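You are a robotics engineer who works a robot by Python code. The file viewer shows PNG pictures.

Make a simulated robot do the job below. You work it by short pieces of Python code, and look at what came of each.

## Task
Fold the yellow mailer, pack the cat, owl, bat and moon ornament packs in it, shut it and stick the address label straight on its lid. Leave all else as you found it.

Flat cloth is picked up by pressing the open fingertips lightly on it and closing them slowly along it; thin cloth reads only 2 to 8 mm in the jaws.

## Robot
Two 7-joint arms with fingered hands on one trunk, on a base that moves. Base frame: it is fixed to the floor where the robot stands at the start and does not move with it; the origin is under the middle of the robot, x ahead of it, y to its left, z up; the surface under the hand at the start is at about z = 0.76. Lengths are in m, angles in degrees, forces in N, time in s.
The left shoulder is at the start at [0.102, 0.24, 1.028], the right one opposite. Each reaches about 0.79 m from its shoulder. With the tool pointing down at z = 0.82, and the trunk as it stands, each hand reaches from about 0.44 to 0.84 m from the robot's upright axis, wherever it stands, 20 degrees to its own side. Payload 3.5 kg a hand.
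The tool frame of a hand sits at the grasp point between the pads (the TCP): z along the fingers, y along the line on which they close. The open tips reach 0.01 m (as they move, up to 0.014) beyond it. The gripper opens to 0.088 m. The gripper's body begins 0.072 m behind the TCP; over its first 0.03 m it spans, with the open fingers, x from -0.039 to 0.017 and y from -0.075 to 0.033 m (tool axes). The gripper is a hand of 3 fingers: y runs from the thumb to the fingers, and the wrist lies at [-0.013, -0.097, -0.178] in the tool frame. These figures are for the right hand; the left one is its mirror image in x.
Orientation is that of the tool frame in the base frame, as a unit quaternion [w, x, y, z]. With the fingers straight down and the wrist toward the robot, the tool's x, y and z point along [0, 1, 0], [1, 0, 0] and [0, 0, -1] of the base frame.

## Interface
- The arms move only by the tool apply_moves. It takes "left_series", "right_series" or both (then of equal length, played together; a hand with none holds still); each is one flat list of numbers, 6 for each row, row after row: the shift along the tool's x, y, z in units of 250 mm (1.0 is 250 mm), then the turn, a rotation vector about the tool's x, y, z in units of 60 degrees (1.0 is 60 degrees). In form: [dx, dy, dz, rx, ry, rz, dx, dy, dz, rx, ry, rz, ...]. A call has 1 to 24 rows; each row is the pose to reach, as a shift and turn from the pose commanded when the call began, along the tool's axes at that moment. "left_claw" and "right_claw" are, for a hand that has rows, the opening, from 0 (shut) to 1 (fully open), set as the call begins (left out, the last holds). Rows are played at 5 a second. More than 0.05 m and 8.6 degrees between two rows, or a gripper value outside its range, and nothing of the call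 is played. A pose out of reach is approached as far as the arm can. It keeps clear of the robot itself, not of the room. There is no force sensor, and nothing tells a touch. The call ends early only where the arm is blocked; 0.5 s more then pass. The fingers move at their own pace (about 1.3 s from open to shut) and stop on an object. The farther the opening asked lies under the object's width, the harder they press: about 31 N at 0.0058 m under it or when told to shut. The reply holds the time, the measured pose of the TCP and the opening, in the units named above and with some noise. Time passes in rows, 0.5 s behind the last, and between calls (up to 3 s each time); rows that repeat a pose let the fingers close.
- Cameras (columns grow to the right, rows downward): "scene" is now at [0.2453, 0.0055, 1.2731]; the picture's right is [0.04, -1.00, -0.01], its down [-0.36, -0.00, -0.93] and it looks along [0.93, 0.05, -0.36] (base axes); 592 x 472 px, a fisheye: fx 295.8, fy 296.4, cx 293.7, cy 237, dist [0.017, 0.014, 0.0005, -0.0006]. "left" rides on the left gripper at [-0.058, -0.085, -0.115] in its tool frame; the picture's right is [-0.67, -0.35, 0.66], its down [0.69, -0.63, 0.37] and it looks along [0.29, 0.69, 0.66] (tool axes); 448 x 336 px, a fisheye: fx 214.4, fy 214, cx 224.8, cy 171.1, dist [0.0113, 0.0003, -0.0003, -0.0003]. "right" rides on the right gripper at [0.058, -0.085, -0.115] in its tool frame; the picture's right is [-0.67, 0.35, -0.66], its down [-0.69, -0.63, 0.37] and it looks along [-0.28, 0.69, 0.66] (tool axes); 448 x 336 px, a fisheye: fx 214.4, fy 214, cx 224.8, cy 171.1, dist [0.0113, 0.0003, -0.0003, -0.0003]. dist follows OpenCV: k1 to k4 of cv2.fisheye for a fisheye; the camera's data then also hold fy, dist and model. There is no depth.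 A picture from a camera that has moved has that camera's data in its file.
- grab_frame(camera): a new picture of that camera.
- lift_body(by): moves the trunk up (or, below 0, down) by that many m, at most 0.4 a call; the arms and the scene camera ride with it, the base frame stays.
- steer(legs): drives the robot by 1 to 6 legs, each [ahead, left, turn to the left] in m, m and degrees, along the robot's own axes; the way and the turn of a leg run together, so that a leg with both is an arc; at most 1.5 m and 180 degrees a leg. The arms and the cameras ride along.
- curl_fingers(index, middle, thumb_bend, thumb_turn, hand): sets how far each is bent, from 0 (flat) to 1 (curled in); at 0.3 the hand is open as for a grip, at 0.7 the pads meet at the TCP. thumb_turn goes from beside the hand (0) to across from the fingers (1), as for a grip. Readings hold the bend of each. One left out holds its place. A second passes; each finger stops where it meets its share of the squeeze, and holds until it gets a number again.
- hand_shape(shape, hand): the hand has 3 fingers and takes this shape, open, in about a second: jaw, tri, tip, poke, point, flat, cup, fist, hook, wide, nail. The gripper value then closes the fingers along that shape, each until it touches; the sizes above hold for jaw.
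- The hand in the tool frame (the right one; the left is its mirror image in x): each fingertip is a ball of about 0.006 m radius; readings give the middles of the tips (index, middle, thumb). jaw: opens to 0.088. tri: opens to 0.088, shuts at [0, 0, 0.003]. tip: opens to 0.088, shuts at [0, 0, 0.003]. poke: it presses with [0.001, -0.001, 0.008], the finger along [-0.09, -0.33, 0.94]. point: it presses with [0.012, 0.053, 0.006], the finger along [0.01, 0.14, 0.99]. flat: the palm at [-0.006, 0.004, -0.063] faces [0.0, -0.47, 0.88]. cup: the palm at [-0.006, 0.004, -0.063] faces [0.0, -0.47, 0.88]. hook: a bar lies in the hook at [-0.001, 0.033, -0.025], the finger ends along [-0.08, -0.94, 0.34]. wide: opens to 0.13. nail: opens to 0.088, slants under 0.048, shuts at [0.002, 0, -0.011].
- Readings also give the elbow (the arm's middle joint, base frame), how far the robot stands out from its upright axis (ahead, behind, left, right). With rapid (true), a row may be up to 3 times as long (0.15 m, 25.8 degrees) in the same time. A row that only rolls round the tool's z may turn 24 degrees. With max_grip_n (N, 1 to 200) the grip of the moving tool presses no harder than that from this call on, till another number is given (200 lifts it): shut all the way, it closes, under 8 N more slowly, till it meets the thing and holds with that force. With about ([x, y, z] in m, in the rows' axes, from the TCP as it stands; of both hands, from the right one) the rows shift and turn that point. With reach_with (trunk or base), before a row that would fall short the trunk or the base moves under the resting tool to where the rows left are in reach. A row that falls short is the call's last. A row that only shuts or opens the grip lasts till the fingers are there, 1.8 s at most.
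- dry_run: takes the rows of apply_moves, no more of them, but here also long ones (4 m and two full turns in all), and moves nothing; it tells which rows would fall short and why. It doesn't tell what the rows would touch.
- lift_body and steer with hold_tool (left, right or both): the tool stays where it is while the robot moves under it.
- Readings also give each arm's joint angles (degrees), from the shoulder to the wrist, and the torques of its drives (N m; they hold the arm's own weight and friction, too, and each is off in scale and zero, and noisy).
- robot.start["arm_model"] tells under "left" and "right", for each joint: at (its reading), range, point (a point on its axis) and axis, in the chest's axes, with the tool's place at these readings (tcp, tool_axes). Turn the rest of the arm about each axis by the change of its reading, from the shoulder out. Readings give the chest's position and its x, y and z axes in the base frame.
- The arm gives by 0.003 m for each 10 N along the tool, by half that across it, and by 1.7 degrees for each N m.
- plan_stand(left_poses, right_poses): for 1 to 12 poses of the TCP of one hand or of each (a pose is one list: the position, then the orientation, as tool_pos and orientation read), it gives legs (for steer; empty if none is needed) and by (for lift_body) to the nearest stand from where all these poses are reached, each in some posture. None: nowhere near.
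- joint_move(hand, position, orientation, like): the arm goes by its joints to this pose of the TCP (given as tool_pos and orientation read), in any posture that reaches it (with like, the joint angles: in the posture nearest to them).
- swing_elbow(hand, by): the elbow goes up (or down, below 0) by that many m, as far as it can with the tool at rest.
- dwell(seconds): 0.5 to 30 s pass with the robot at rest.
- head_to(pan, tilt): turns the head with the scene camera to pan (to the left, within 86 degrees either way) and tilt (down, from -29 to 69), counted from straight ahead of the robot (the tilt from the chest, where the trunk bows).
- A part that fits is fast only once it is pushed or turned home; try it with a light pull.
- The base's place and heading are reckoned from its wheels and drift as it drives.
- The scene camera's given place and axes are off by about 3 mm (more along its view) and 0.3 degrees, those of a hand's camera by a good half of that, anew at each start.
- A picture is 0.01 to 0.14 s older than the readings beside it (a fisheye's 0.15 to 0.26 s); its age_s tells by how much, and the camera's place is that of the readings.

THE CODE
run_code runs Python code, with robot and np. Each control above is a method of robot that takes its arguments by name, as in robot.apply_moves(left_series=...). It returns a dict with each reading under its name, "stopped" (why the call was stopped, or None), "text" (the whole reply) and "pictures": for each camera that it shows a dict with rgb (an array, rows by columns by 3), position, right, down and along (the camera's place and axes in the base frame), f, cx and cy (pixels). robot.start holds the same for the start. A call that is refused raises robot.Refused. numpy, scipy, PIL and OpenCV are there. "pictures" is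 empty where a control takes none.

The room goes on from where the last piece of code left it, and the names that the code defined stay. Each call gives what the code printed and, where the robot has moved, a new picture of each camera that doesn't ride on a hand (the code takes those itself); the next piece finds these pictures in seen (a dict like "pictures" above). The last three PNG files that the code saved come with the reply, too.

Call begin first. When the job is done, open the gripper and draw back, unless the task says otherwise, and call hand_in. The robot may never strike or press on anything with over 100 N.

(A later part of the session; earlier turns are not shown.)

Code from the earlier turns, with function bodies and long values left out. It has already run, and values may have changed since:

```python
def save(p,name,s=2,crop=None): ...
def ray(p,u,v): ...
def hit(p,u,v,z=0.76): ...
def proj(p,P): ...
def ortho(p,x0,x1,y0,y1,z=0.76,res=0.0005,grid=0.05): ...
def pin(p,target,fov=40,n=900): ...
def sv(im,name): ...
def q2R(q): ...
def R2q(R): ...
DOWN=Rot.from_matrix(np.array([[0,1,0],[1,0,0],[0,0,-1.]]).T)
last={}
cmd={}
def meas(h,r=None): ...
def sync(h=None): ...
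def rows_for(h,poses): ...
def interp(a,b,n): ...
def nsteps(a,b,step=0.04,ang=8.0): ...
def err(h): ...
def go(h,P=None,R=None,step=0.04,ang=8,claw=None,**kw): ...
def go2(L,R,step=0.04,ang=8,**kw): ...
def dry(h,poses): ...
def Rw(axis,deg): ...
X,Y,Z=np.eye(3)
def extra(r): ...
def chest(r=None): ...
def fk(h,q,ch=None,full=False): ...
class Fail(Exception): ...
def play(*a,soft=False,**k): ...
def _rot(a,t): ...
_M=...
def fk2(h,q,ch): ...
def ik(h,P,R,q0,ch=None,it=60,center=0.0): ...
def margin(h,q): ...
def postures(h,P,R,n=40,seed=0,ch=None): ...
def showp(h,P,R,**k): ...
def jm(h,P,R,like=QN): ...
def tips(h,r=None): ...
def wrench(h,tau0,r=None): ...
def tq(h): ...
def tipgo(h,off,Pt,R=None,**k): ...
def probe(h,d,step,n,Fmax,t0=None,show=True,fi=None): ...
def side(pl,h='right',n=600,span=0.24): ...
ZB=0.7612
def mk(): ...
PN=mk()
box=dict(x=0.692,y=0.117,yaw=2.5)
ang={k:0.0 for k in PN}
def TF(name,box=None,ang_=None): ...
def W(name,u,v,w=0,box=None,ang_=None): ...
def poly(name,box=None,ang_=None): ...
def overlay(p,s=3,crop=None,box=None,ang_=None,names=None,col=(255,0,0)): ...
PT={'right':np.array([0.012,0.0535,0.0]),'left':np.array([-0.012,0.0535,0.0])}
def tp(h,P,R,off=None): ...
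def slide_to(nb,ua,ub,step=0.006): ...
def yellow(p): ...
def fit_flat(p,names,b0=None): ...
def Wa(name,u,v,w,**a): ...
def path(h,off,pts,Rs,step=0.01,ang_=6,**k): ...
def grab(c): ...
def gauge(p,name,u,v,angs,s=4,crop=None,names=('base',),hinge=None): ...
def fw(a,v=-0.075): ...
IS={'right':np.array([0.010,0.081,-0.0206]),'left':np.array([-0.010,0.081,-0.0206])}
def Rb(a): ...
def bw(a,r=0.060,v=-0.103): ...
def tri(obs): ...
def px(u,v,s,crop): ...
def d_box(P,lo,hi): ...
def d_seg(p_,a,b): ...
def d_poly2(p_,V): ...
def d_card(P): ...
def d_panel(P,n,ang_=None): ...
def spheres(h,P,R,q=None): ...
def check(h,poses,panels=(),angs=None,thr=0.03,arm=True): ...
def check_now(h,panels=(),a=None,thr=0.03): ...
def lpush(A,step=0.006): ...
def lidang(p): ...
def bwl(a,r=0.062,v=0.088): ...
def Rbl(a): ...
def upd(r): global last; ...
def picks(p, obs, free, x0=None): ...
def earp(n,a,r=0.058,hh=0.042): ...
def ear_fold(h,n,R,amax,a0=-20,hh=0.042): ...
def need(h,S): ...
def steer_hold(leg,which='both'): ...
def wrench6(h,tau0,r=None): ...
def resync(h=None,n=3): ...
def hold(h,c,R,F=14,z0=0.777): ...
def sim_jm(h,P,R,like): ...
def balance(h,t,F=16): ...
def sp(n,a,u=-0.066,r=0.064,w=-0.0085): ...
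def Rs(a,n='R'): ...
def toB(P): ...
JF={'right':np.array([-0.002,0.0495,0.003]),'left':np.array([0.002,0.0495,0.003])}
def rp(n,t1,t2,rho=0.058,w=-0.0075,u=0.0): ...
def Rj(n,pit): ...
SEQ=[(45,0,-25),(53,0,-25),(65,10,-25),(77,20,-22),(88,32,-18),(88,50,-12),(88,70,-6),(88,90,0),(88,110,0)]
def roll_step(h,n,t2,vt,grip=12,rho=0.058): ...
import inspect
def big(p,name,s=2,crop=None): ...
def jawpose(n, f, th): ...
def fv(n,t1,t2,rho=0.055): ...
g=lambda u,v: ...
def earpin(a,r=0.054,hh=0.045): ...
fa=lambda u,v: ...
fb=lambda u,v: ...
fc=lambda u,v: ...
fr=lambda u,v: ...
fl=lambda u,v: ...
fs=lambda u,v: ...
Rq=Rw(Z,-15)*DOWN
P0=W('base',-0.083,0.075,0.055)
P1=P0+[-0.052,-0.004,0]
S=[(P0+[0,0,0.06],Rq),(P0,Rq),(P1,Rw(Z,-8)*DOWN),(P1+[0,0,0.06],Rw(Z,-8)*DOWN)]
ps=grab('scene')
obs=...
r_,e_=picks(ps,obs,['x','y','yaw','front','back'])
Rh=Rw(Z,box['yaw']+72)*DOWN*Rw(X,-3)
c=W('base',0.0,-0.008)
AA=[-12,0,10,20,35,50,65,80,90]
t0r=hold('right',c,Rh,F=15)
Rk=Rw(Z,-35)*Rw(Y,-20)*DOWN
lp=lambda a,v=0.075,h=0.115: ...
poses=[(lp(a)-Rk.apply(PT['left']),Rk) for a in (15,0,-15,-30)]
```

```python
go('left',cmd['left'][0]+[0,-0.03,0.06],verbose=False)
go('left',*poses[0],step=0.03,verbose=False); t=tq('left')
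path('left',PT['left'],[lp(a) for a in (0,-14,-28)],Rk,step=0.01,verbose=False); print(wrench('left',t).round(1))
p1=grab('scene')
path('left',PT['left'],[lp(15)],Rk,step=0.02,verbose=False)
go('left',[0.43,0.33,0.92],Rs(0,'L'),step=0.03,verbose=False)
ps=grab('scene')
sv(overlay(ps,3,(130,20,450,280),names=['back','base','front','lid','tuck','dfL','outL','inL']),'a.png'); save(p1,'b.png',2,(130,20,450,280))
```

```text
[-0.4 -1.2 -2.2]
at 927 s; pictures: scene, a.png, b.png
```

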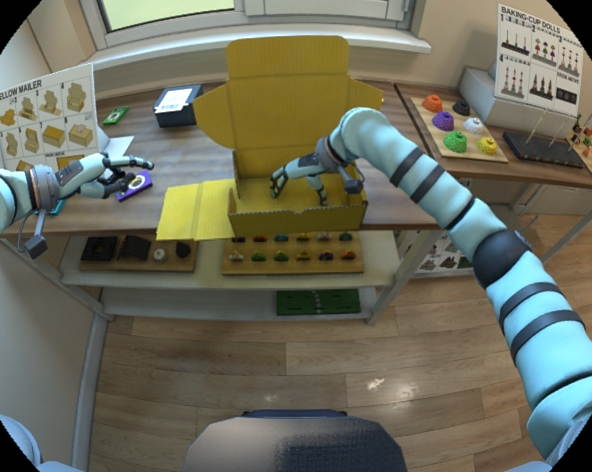

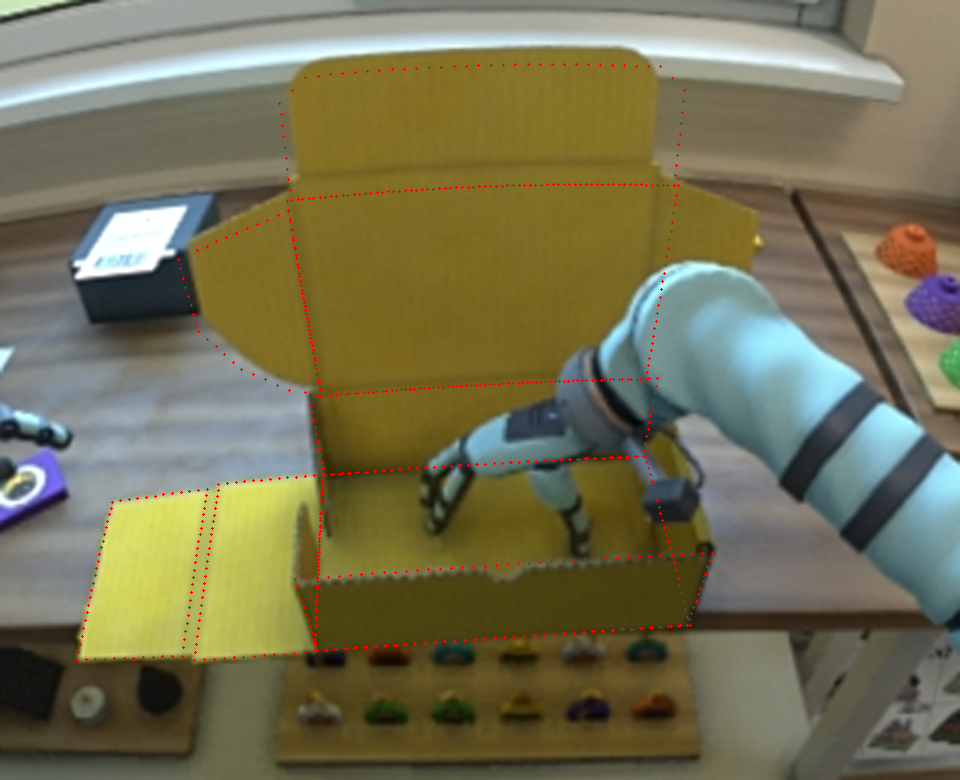

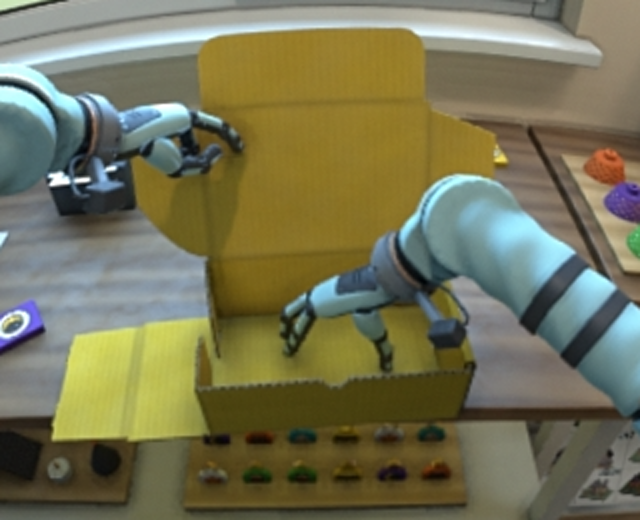

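```python
obs=[('inL',-0.071,0.2825,fs(78,660)),('outL',0.078,0.1985,fs(220,484)),('outL',-0.078,0.1985,fs(194,661)),('base',-0.0772,-0.1195,fs(689,625)),('front',-0.1547,-0.1178,fs(714,549)),('dfL',0.2747,0.179,fs(187,243)),('lid',0.3047,0.1095,fs(291,176)),('lid',0.3047,-0.1095,fs(660,162)),('dfR',0.2747,-0.179,fs(757,212)),('back',0.1547,0.1178,fs(309,391)),('front',-0.1547,0.1178,fs(296,581))]
r_,e_=picks(ps,obs,['x','y','yaw','front','back','lid']); print(r_,e_)
box.update({k:r_[k] for k in('x','y','yaw')}); ang.update(front=r_['front'],back=r_['back'],lid=r_['lid'])
upd(robot.curl_fingers(index=0.0,hand='left')); upd(robot.dwell(seconds=0.5)); print(last['left_fingertips'])
AA=[-14,0,10,20,35,50,65,80,90]
poses=[(sp('L',a)-Rs(a,'L').apply(IS['left']),Rs(a,'L')) for a in AA]
fr_=Rw(Z,box['yaw']).apply([-0.04,0.01,0])
pre=[(poses[0][0]+fr_+[0,0,0.08],poses[0][1]),(poses[0][0]+fr_,poses[0][1])]
check('left',pre+poses,panels=['front','outL','inL','lid','dfL'],angs=[{},{}]+[{'outL':max(a,0)} for a in AA],thr=0.03); print(dry('left',pre+poses)['text'])
```

```text
{'x': 0.5422, 'y': 0.073, 'yaw': 5.249, 'front': 86.6365, 'back': 89.1883, 'lid': -8.975} 2.0
[[-0.0099, 0.08, -0.0189], [0.0082, -0.0057, -0.048], [-0.014, 0.0263, -0.0233]]
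0 [ 65.  96. -87. 131. 125.  18. -58.]  []
1 [ 53.  85. -84. 120. 108.  22. -51.]  []
2 [ 58.  81. -84. 113. 111.  17. -48.]  [(18, 'palm3', 'inL')]
3 [ 60.  83. -85. 116. 111.  17. -47.]  [(19, 'palm3', 'inL')]
4 [ 64.  85. -88. 117. 113.  16. -46.]  [(17, 'palm3', 'inL')]
5 [ 69.  87. -91. 118. 115.  14. -46.]  [(18, 'palm3', 'inL')]
6 [ 77.  88. -97. 120. 118.  12. -46.]  [(24, 'palm3', 'inL')]
7 [  91.   88. -109.  121.  121.    9.  -44.]  []
8 [ 107.   85. -123.  121.  123.    6.  -39.]  []
9 [ 118.   81. -132.  120.  119.    4.  -30.]  []
10 [ 122.   78. -134.  119.  111.    1.  -18.]  []
every row is in reach
left fingertips at the last pose, as now bent (base frame): [[0.464, 0.195, 0.824], [0.427, 0.278, 0.838], [0.43, 0.236, 0.819]]
at 932 s; pictures: scene
```

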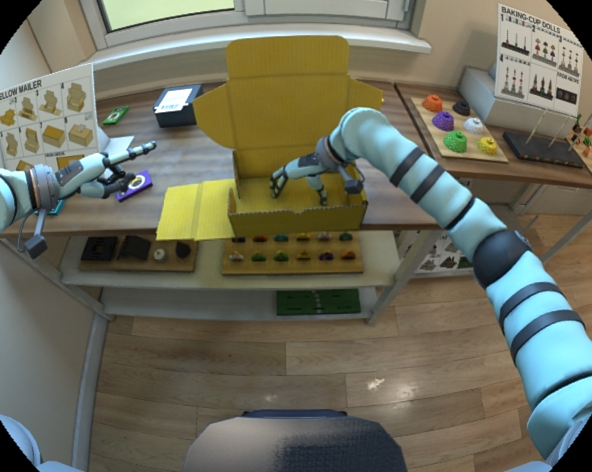

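```python
print(last['left_joint angles'])
go('left',*pre[0],step=0.03,verbose=False); go('left',*pre[1],step=0.02); print(last['left_joint angles'],last['left_elbow'])
go('left',*poses[0],step=0.01); t=tq('left')
pl=grab('left'); save(pl,'a.png',2)
for a in (0,10,20):
    go('left',sp('L',a)-Rs(a,'L').apply(IS['left']),Rs(a,'L'),step=0.006,verbose=False); print(a,wrench('left',t).round(1),toB(tips('left')[0]).round(4),last['left_joint angles'])
pl=grab('left'); save(pl,'b.png',2); save(grab('scene'),'c.png',4,(80,110,330,270))
```

```text
[59.6, 109.7, -50.1, 127.6, 125.5, -14.1, -19.6]
left at [0.3783 0.302  0.6849] err mm [-0.3 -1.3  0.3] ang [-0.2  0.1 -0.3] gap 0.0398
[16.4, 74.3, -36.3, 119.6, 32.9, -8.4, 28.0] [0.0679, 0.5935, 0.9253]
left at [0.4179 0.2956 0.6853] err mm [-1.4 -1.4  0.7] ang [-0.1  0.1 -0.2] gap 0.0398
0 [-1.7  0.2 -0.4] [-0.0653  0.1812 -0.0043] [29.4, 75.8, -44.4, 115.5, 38.2, -8.6, 29.1]
10 [-0.3 -1.9 -1.6] [-0.0708  0.1863 -0.0093] [30.8, 78.4, -45.0, 117.4, 39.7, -9.4, 29.9]
20 [-2.7  0.  -0.2] [-0.0688  0.1845  0.002 ] [34.0, 81.0, -47.2, 118.7, 42.2, -9.5, 30.5]
at 944 s; pictures: scene, a.png, b.png, c.png
```

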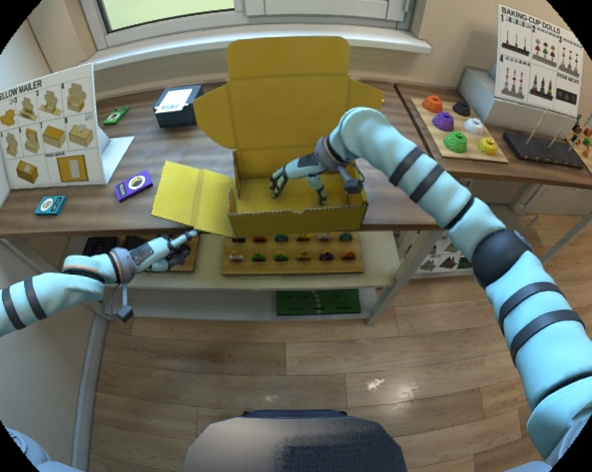

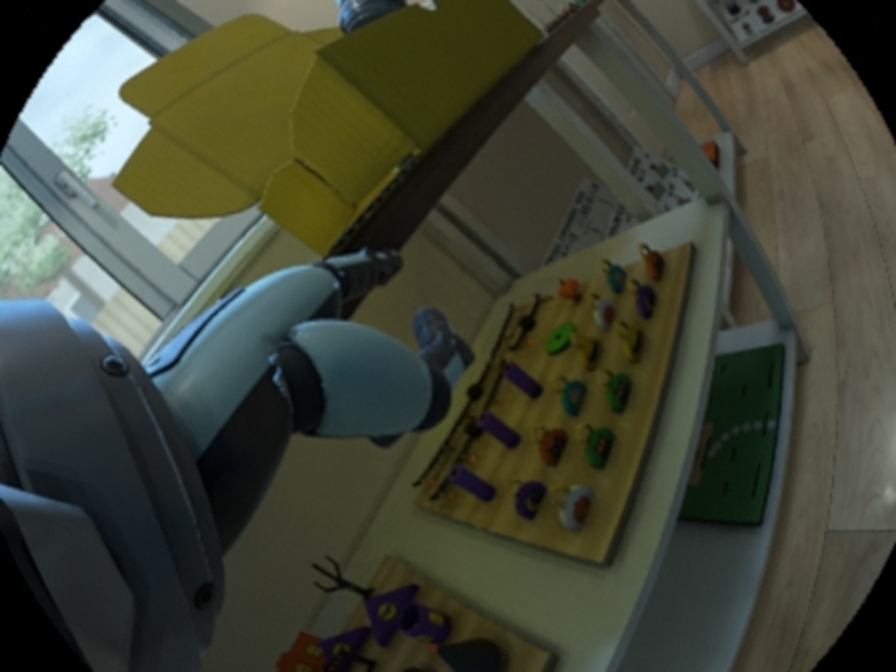

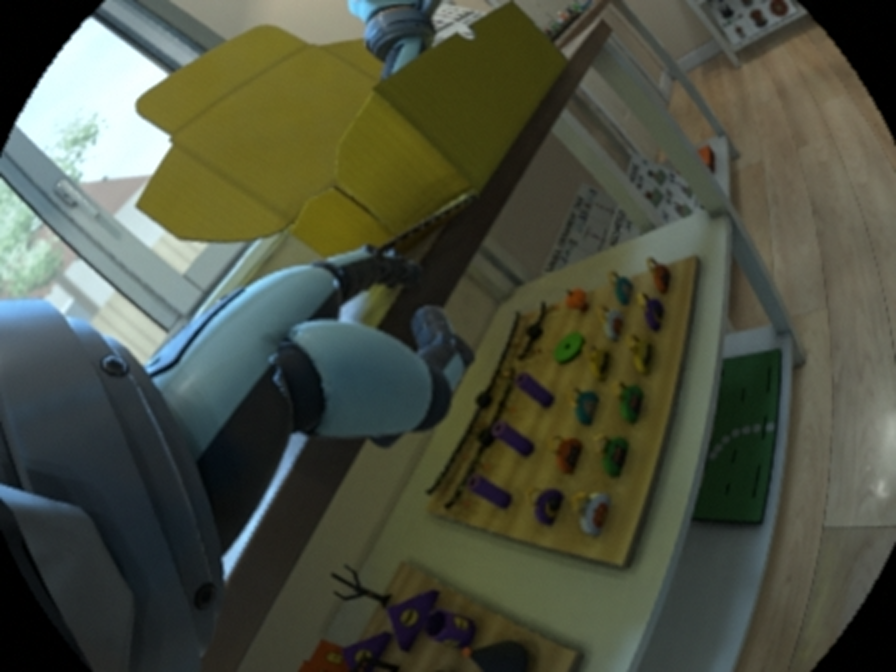

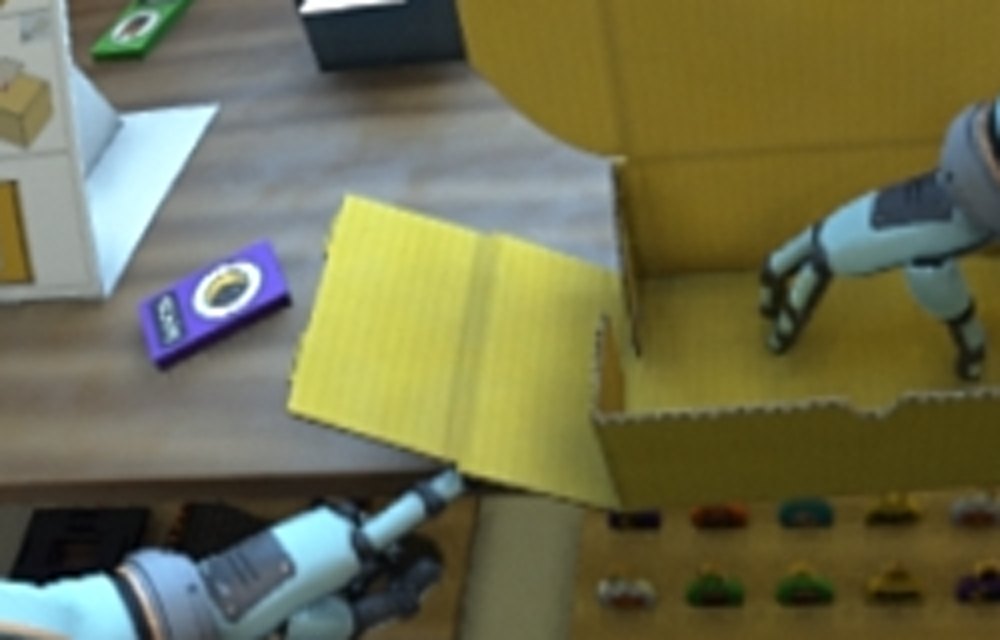

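```python
for a,u in ((30,-0.062),(40,-0.056),(52,-0.05)):
    go('left',sp('L',a,u=u,r=0.062)-Rs(a,'L').apply(IS['left']),Rs(a,'L'),step=0.006,verbose=False); print(a,wrench('left',t).round(1),toB(tips('left')[0]).round(4),last['left_bend'],last['left_joint angles'])
pl=grab('left'); save(pl,'b.png',2); save(grab('scene'),'c.png',4,(80,110,330,270))
```

```text
30 [-3.2  0.6 -0.9] [-0.051   0.1867  0.0287] [0.0, 1.0, 0.98, 0.88] [38.7, 82.7, -50.6, 119.2, 45.1, -10.2, 30.7]
40 [-3.8  0.8 -1.7] [-0.0452  0.1791  0.0377] [0.0, 1.0, 0.98, 0.88] [48.9, 85.1, -60.2, 118.6, 50.3, -8.1, 27.5]
52 [-8.9  4.9  3.5] [-0.0439  0.1735  0.0392] [0.06, 1.0, 0.98, 0.88] [68.5, 87.4, -79.1, 118.1, 61.1, -6.4, 21.2]
at 951 s; pictures: scene, b.png, c.png
```

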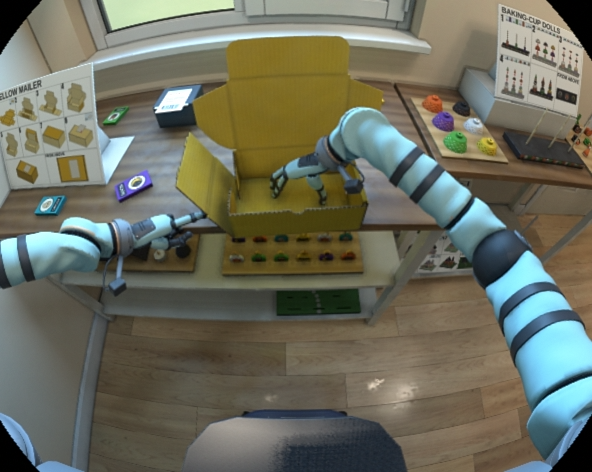

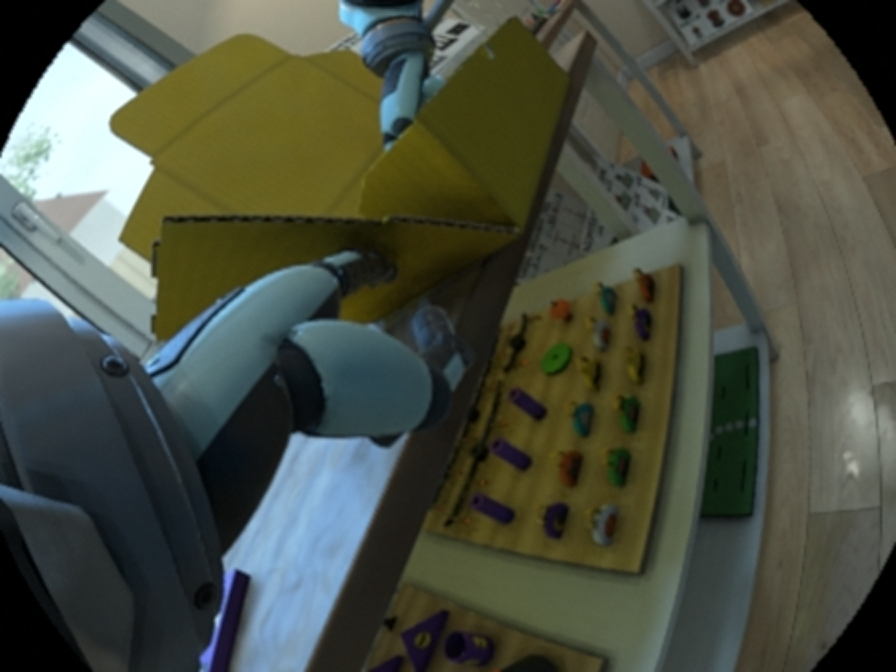

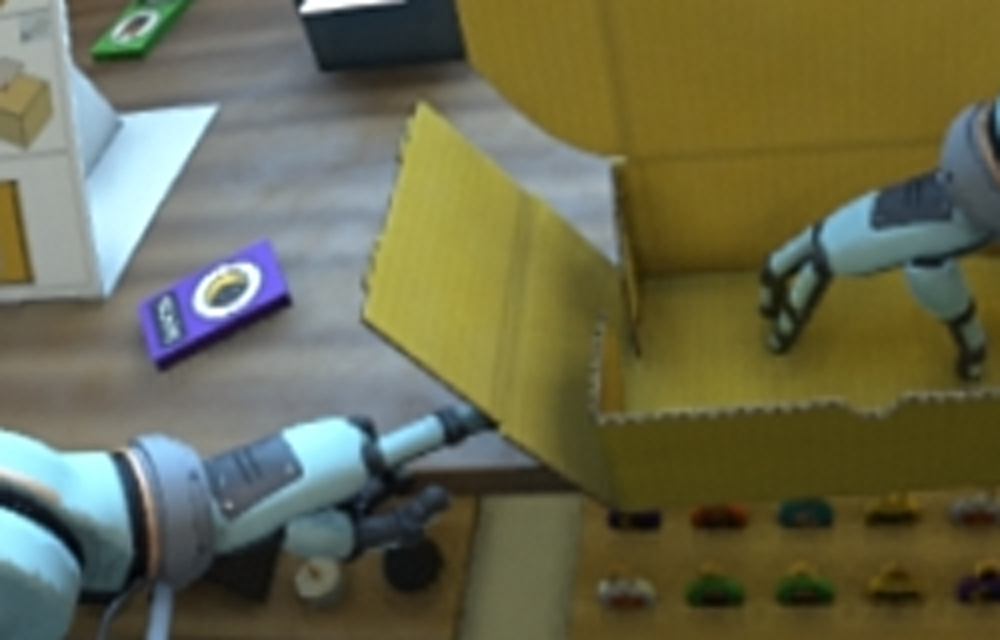

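```python
for a,u in ((62,-0.045),(72,-0.04),(82,-0.036),(90,-0.034)):
    t=tq('left')
    go('left',sp('L',a,u=u,r=0.062)-Rs(a,'L').apply(IS['left']),Rs(a,'L'),step=0.006,verbose=False); print(a,wrench('left',t).round(1),toB(tips('left')[0]).round(4),last['left_bend'],last['left_joint angles'])
pl=grab('left'); pr=grab('right'); ps=grab('scene'); save(pl,'a.png',2); save(pr,'b.png',2); sv(overlay(ps,4,(120,90,370,250),ang_={**ang,'outL':88},names=['base','outL','inL','front']),'c.png')
```

```text
62 [-4.8  5.1  3.4] [-0.036   0.1591  0.0617] [0.0, 1.0, 0.98, 0.88] [87.7, 87.0, -98.7, 117.5, 66.1, -3.7, 19.4]
72 [-8.4  6.9  7.8] [-0.0284  0.1512  0.063 ] [0.0, 1.0, 0.98, 0.88] [107.3, 83.1, -119.3, 115.9, 70.9, 0.5, 17.5]
82 [-3.1  1.8  2.4] [-0.0327  0.1519  0.048 ] [0.15, 1.0, 0.98, 0.88] [121.5, 76.6, -135.5, 113.9, 67.9, 6.5, 23.1]
90 [-1.9  0.1  1.7] [-0.0331  0.1364  0.0513] [0.1, 1.0, 0.98, 0.88] [127.9, 71.0, -142.8, 112.3, 65.1, 10.0, 28.6]
at 958 s; pictures: scene, a.png, b.png, c.png
```

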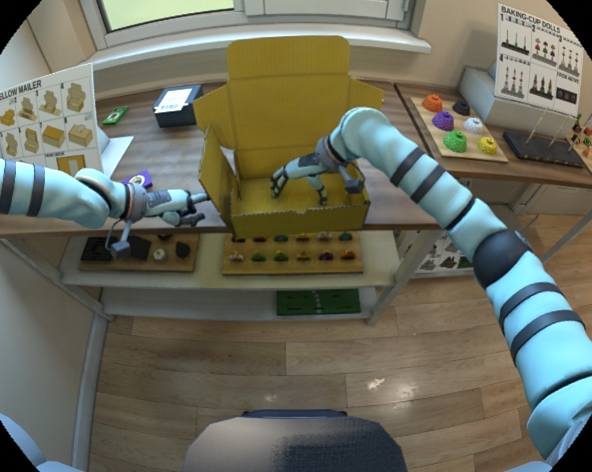

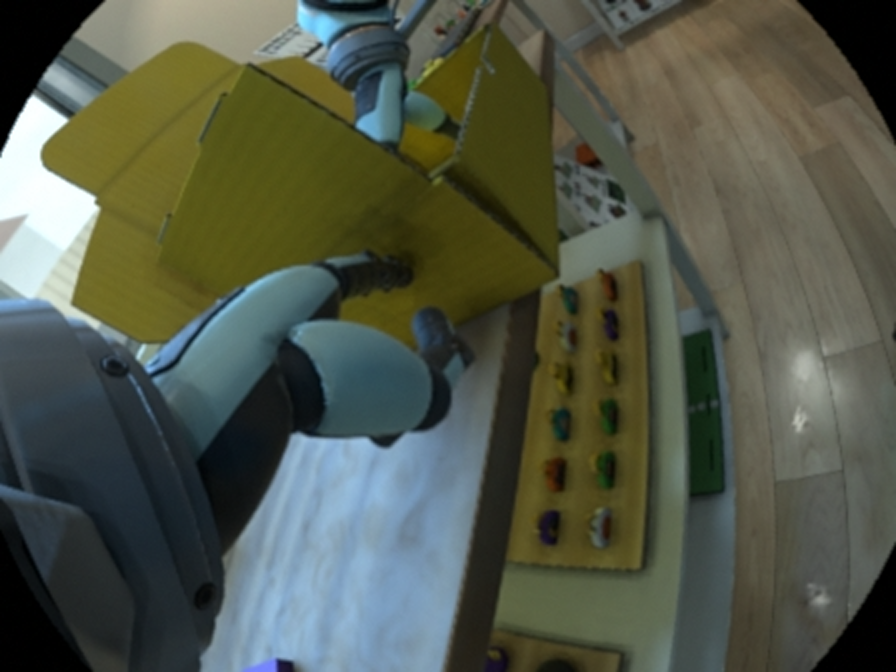

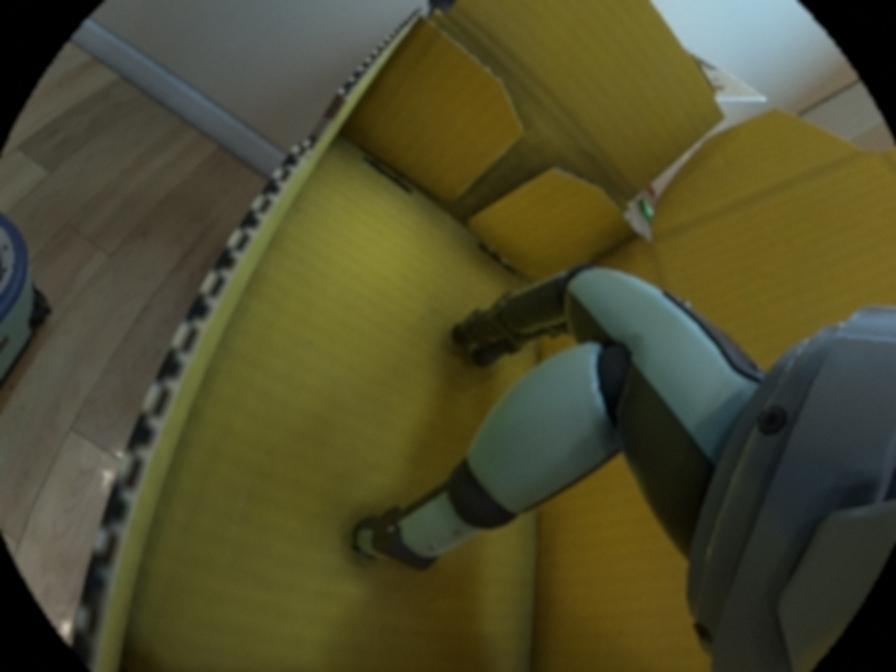

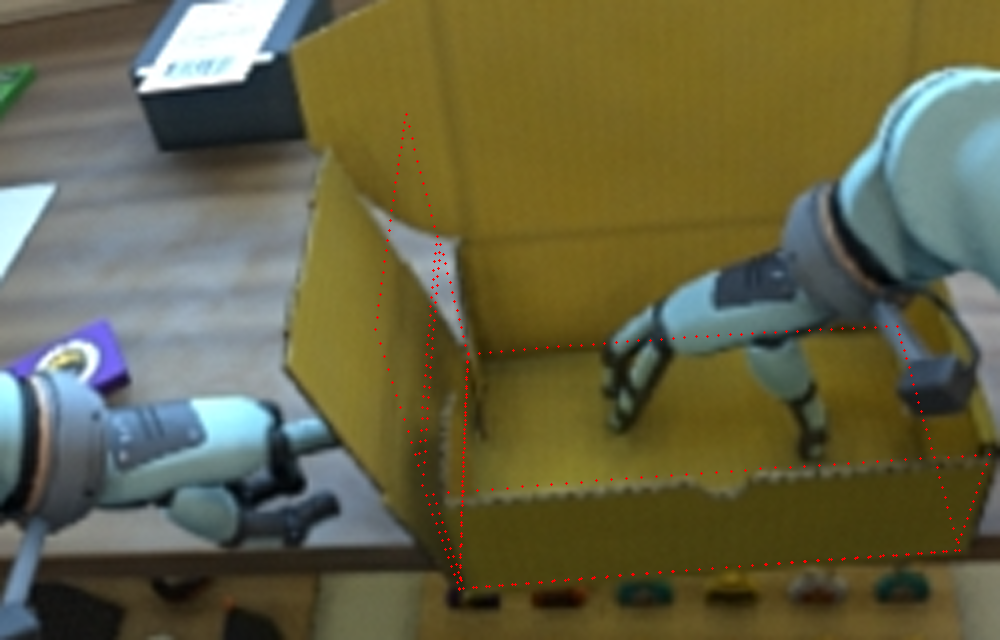

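```python
path('left',IS['left'],[sp('L',a,u=-0.04,r=0.062) for a in (70,55,40)],Rs(70,'L'),step=0.01,verbose=False)
go('left',cmd['left'][0]+[-0.09,0.05,0.0],step=0.025,verbose=False)
go('left',cmd['left'][0]+[0.0,0.0,0.12],step=0.03,verbose=False)
upd(robot.hand_shape(shape='jaw',hand='left'))
print(cmd['left'][0],last['left_joint angles'])
Rq=Rw(Z,-88)*DOWN
Pq=np.array([0.40,0.27,0.92])
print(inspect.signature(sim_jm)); 
ps=grab('scene'); save(ps,'a.png',4,(120,90,380,250))
```

```text
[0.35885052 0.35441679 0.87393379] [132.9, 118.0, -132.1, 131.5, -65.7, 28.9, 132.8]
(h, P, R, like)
at 966 s; pictures: scene, a.png
```

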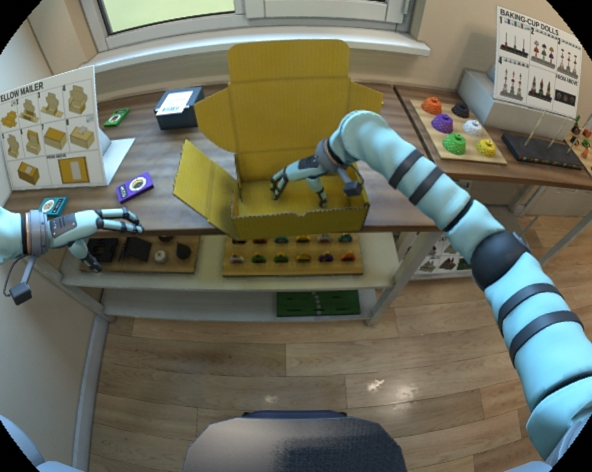

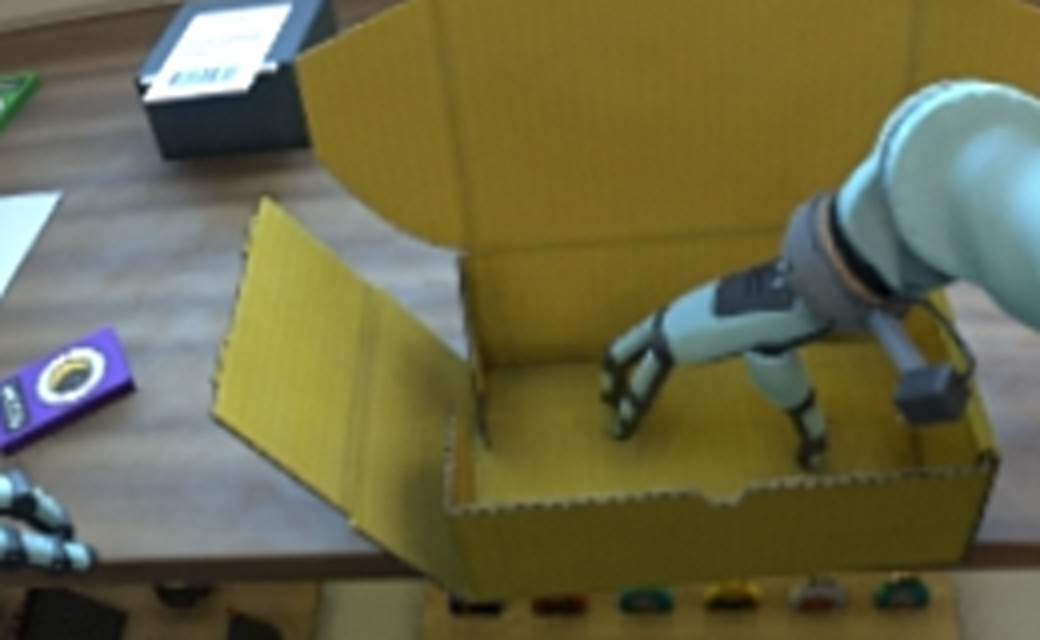

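```python
Pq=np.array([0.41,0.30,0.93])
sim_jm('left',Pq,Rw(Z,-70)*DOWN,[75,60,-50,110,110,-80,10])
```

```text
target [ 67.  85. -36. 114. 134. -79.  -3.] 0.0001
worst (np.float64(0.08163084813537257), 'tipF', 'dfL', np.float64(0.71))
at 966 s; pictures: none, as the robot has not moved
```

```python
ang['outL']=45
jm('left',Pq,Rw(Z,-70)*DOWN,[75,60,-50,110,110,-80,10])
ps=grab('scene'); save(ps,'a.png',4,(120,90,380,250))
go('right',cmd['right'][0]+[0,0,0.02],step=0.006,verbose=False)
go('right',W('base',-0.01,-0.06,0.14),Rh,step=0.025,verbose=False)
Rq=Rw(Z,-94)*DOWN
P0=np.array([0.43,0.095,ZB+0.058]); P1=np.array([0.487,0.095,ZB+0.058])
S=[(P0+[0,0.1,0.09],Rq),(P0+[0,0,0.06],Rq),(P0,Rq),(P1,Rq)]
check('left',S,panels=['outL','inL','lid']); print(dry('left',S)['text'])
```

```text
left at [0.4098 0.3005 0.9296] err mm [-0.2  0.5 -0.4] ang [-0.1 -0.2 -0.2] gap 0.0816
[62.8, 82.3, -29.1, 114.5, 132.9, -82.3, -0.1] [0.1764, 0.5765, 1.039]
0 [ 76.  59. -39. 103. 135. -95.  -8.]  []
1 [ 80.  44. -46.  99. 121. -90.  -1.]  []
2 [ 73.  41. -47.  98. 114. -86.  -7.]  []
3 [ 77.  35. -45.  81. 117. -91. -15.]  []
every row is in reach
left fingertips at the last pose, as now bent (base frame): [[0.478, 0.045, 0.817], [0.492, 0.044, 0.816], [0.49, 0.145, 0.818]]
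at 975 s; pictures: scene, a.png
```

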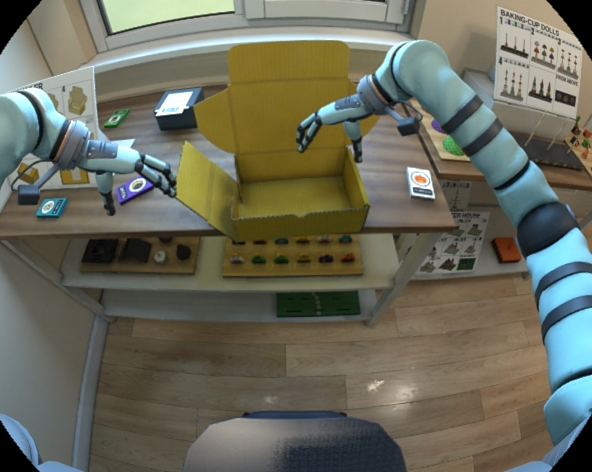

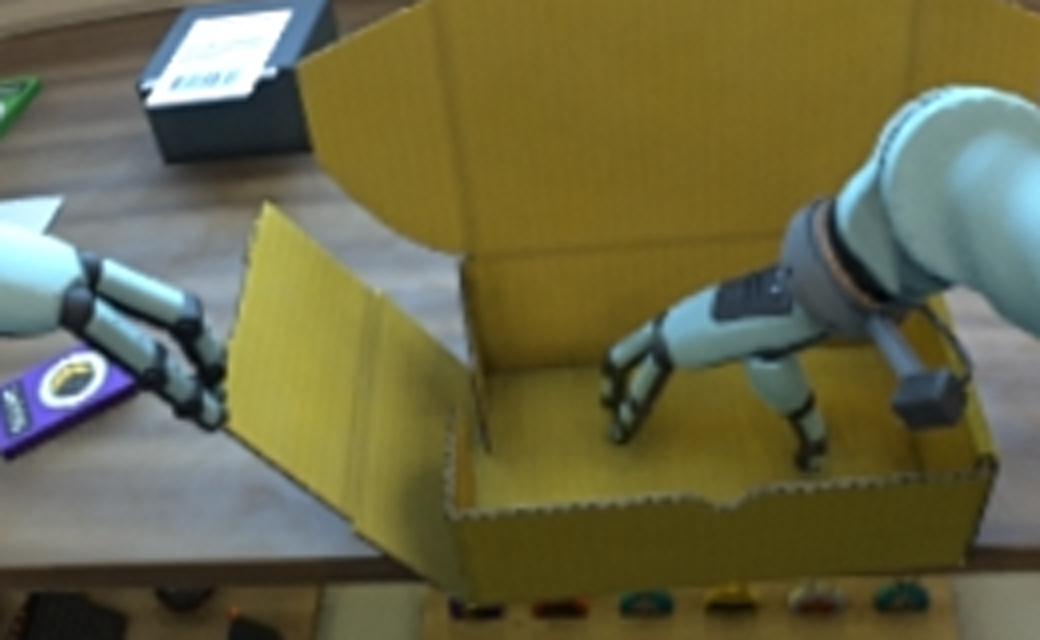

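```python
go('right',W('base',-0.02,-0.16,0.15),Rh,step=0.03,verbose=False)
go('left',*S[0],step=0.03,claw=1.0,verbose=False); go('left',*S[1],step=0.03,verbose=False); go('left',*S[2],step=0.02,verbose=False)
go('left',*S[3],step=0.006,verbose=False)
go('left',P1+[-0.025,0,0],step=0.01,verbose=False); go('left',P1+[-0.04,0.03,0.1],step=0.025,verbose=False)
go('left',[0.45,0.33,0.93],Rw(Z,-88)*Rw(Y,-20)*DOWN,step=0.03,verbose=False)
steer_hold([0.035,0,0]); resync()
ps=grab('scene'); save(ps,'a.png',3,(130,20,450,280))
```

```text
{} [-0.042, 0.0757, 0.0] None
left at [0.4507 0.3301 0.929 ] err mm [ 0.7  0.1 -1. ] ang [-0.   0.   0.1] gap 0.0816
right at [ 0.5348 -0.0904  0.9128] err mm [-2.1 -2.2  1.6] ang [ 0.2 -0.   0. ] gap 0.0811
at 997 s; pictures: scene, a.png
```

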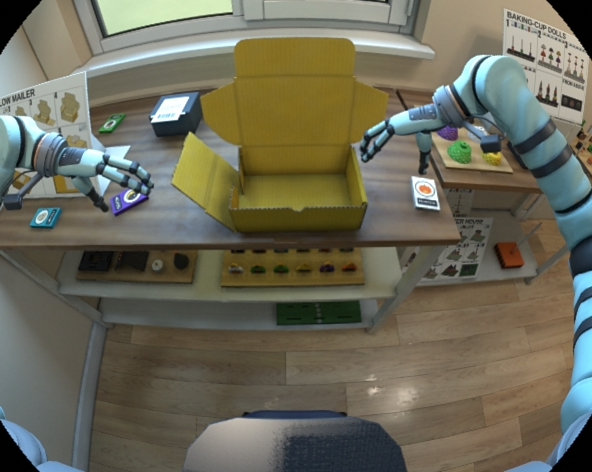

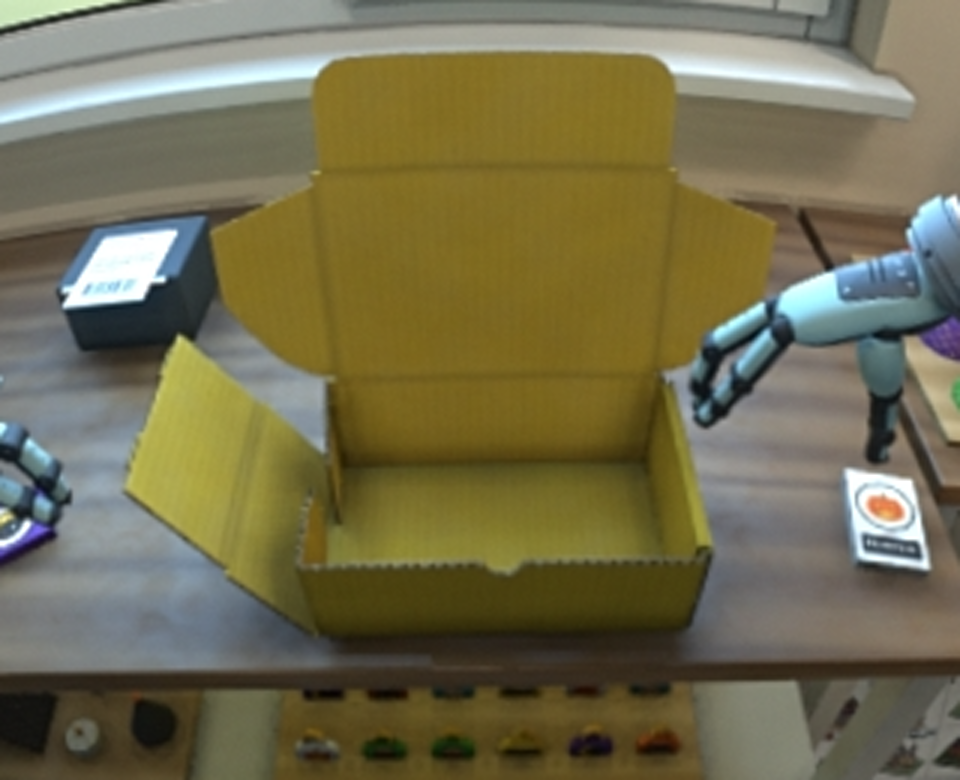

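```python
obs=[('inL',-0.071,0.2825,fs(124,490)),('inL',0.071,0.2825,fs(179,335)),('base',-0.0772,0.1195,fs(316,635)),('base',-0.0772,-0.1195,fs(689,626)),('front',-0.1547,-0.1178,fs(710,558)),('dfL',0.2747,0.179,fs(211,231)),('lid',0.3047,0.1095,fs(310,171)),('lid',0.3047,-0.1095,fs(678,168)),('dfR',0.2747,-0.179,fs(776,224)),('back',0.1547,0.1178,fs(328,376)),('front',-0.1547,0.1178,fs(299,568))]
r_,e_=picks(ps,obs,['x','y','yaw','front','back','lid','outL']); print(r_,e_)
box.update({k:r_[k] for k in('x','y','yaw')}); ang.update({k:r_[k] for k in r_ if k in PN})
Rh=Rw(Z,box['yaw']+75)*DOWN*Rw(X,-3)
c=W('base',0.0,-0.01)
go('right',[c[0],c[1],0.88],Rh,step=0.03,verbose=False); go('right',[c[0],c[1],0.82],Rh,step=0.03,verbose=False)
t0r=hold('right',c,Rh,F=16); balance('right',t0r,F=20)
SQ=[(36,0,-25)]+SEQ[:-1]
poses=[(rp('L',a,b)-Rj('L',p_).apply(JF['left']),Rj('L',p_)) for a,b,p_ in SQ]
check('left',poses,panels=['lid','dfL','outL','inL'],angs=[{'outL':max(a,45),'stL':b/2,'inL':b/2} for a,b,p_ in SQ],thr=0.04); print(dry('left',poses)['text'])
```

```text
{'x': 0.5854, 'y': 0.0683, 'yaw': 1.8459, 'front': 85.9223, 'back': 79.8906, 'lid': 6.0795, 'outL': 57.4143} 1.4
hold [-4.4 -4.3 20.6] tool moment [ 0.4  -0.69  0.43] [0.5857 0.0583 0.761 ] [[0.59, 0.106, 0.769], [0.604, 0.106, 0.769], [0.573, 0.009, 0.769]]
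  F [-4.4 -4.3 20.6] 20.3 Mx 0.4
  F [-1.7 -4.  19.3] 18.7 Mx 0.62
  F [-0.3 -3.1 19.4] 19.0 Mx 0.37
  F [ 0.5 -1.1 19.1] 19.0 Mx 0.08
0 [  64.   45.   -8.   48.  145. -121.  -43.]  []
1 [  64.   42.   -2.   52.  142. -124.  -36.]  []
2 [  64.   41.   -1.   55.  141. -124.  -32.]  []
3 [  65.   39.   -2.   61.  138. -120.  -28.]  []
4 [  67.   38.   -6.   66.  134. -116.  -24.]  []
5 [  70.   35.  -10.   68.  128. -112.  -21.]  []
6 [  72.   35.  -16.   69.  125. -111.  -19.]  []
7 [  75.   35.  -21.   69.  122. -110.  -17.]  []
8 [  77.   34.  -27.   68.  119. -109.  -16.]  []
every row is in reach
left fingertips at the last pose, as now bent (base frame): [[0.577, 0.126, 0.858], [0.591, 0.127, 0.857], [0.578, 0.226, 0.859]]
at 1010 s; pictures: scene
```

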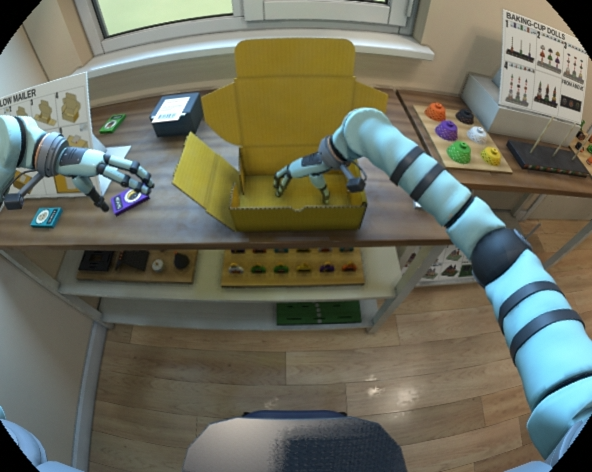

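```python
pr=grab('right'); ps=grab('scene')
sv(overlay(pr,4,(130,0,380,200),names=['base','feL','beL','back','outL','inL','front']),'a.png'); sv(overlay(ps,4,(160,20,400,240),names=['base','back','lid','dfL','outL','inL','front','beL','feL']),'b.png')
print(_M['left']['lo'],_M['left']['hi'])
```

```text
[ -66.  -23. -147.    2. -164. -164. -172.] [170. 147. 147. 144. 164. 164. 172.]
at 1012 s; pictures: a.png, b.png
```

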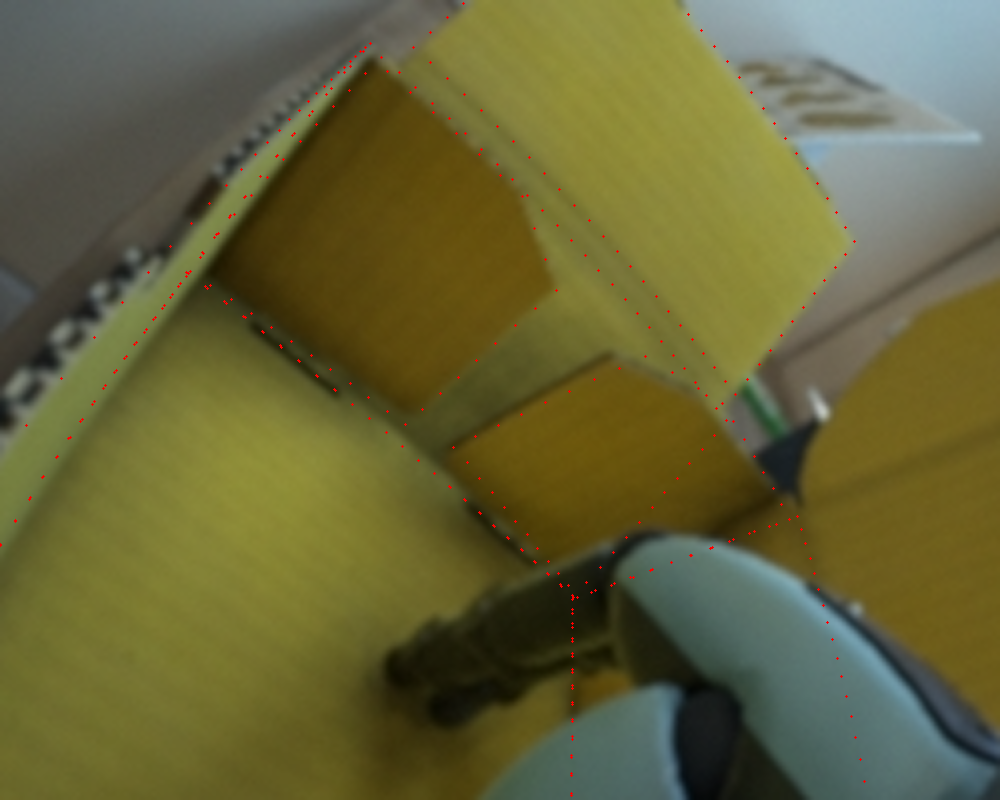

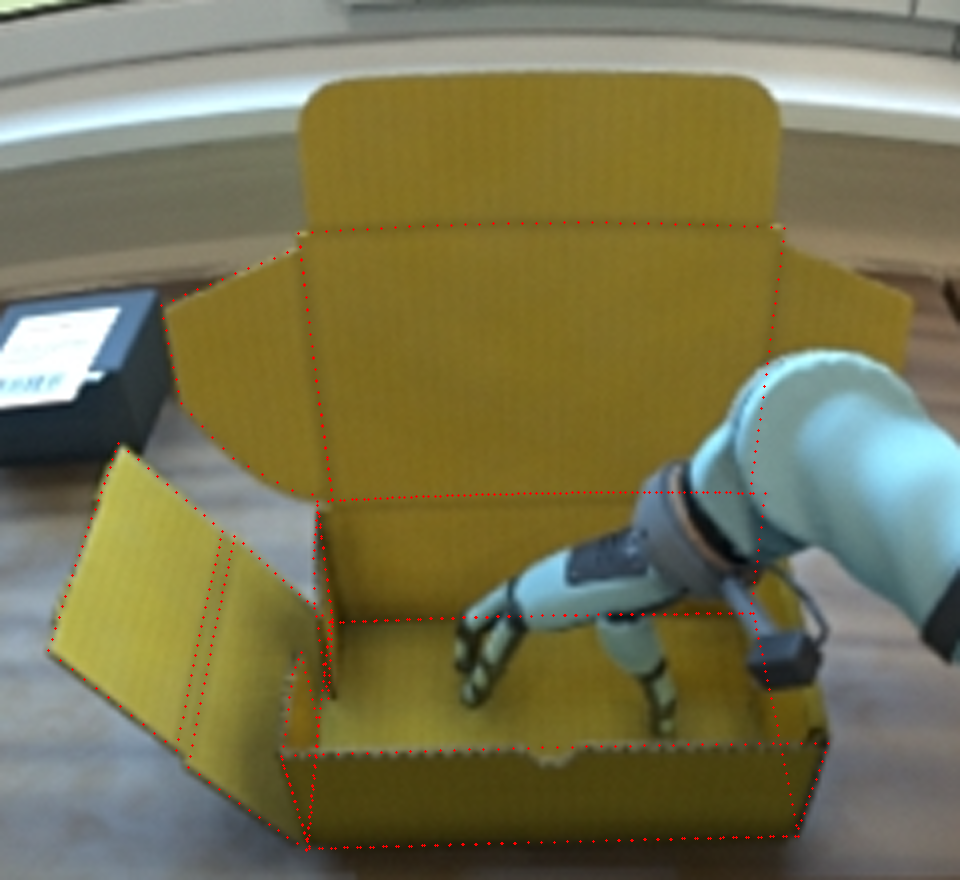

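```python
fr=lambda u,v: px(u,v,4,(130,0))
obs2=obs+[('beL',0.0792,0.19,fr(447,455),pr),('beL',0.1372,0.19,fr(612,353),pr),('beL',0.1492,0.167,fr(690,385),pr),('feL',-0.0792,0.19,fr(410,412),pr),('feL',-0.1372,0.19,fr(556,290),pr),('inL',0.071,0.2825,fr(850,243),pr),('base',-0.0772,0.1178,fr(207,278),pr)]
r_,e_=picks(ps,obs2,['x','y','yaw','front','back','lid','outL','beL','feL']); print(r_,e_)
box.update({k:r_[k] for k in('x','y','yaw')}); ang.update({k:r_[k] for k in r_ if k in PN})
SQ=[(46,0,-25),(57,0,-25),(65,4,-25),(77,14,-22),(86,28,-18),(88,50,-12),(88,70,-8),(88,90,-4)]
poses=[(rp('L',a,b)-Rj('L',p_).apply(JF['left']),Rj('L',p_)) for a,b,p_ in SQ]
pre=(poses[0][0]+[0,0.015,0.05],poses[0][1])
need('left',[pre]+poses)
go('left',*pre,step=0.03,claw=1.0,verbose=False); go('left',*poses[0],step=0.015,verbose=False)
for sq,po in list(zip(SQ,poses))[1:5]:
    t=tq('left'); go('left',*po,step=0.008,verbose=False); print(sq,wrench('left',t).round(1),toB(tips('left')).round(4).tolist())
pr=grab('right'); ps=grab('scene'); pl=grab('left')
save(pr,'a.png',4,(130,0,380,200)); save(ps,'b.png',4,(110,60,350,240)); save(pl,'c.png',2)
```

```text
{'x': 0.5869, 'y': 0.0694, 'yaw': 1.5274, 'front': 86.2073, 'back': 85.7203, 'lid': -2.4149, 'outL': 56.2925, 'beL': 91.3484, 'feL': 85.1434} 3.2
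(57, 0, -25) [-2.4  1.2  0.9] [[-0.0099, 0.2035, 0.1204], [0.0045, 0.2023, 0.1188], [-0.0037, 0.2941, 0.0785]]
(65, 4, -25) [-0.4  0.9 -0.9] [[-0.0091, 0.1836, 0.133], [0.0053, 0.1824, 0.1314], [-0.0029, 0.2742, 0.0911]]
(77, 14, -22) [-2.8  2.2  1.9] [[-0.0075, 0.1444, 0.1465], [0.007, 0.1433, 0.1449], [-0.0013, 0.2368, 0.1089]]
(86, 28, -18) [-1.2  1.  -0.9] [[-0.0059, 0.1074, 0.1465], [0.007, 0.1059, 0.1449], [-0.0013, 0.202, 0.1163]]
at 1024 s; pictures: scene, a.png, b.png, c.png
```

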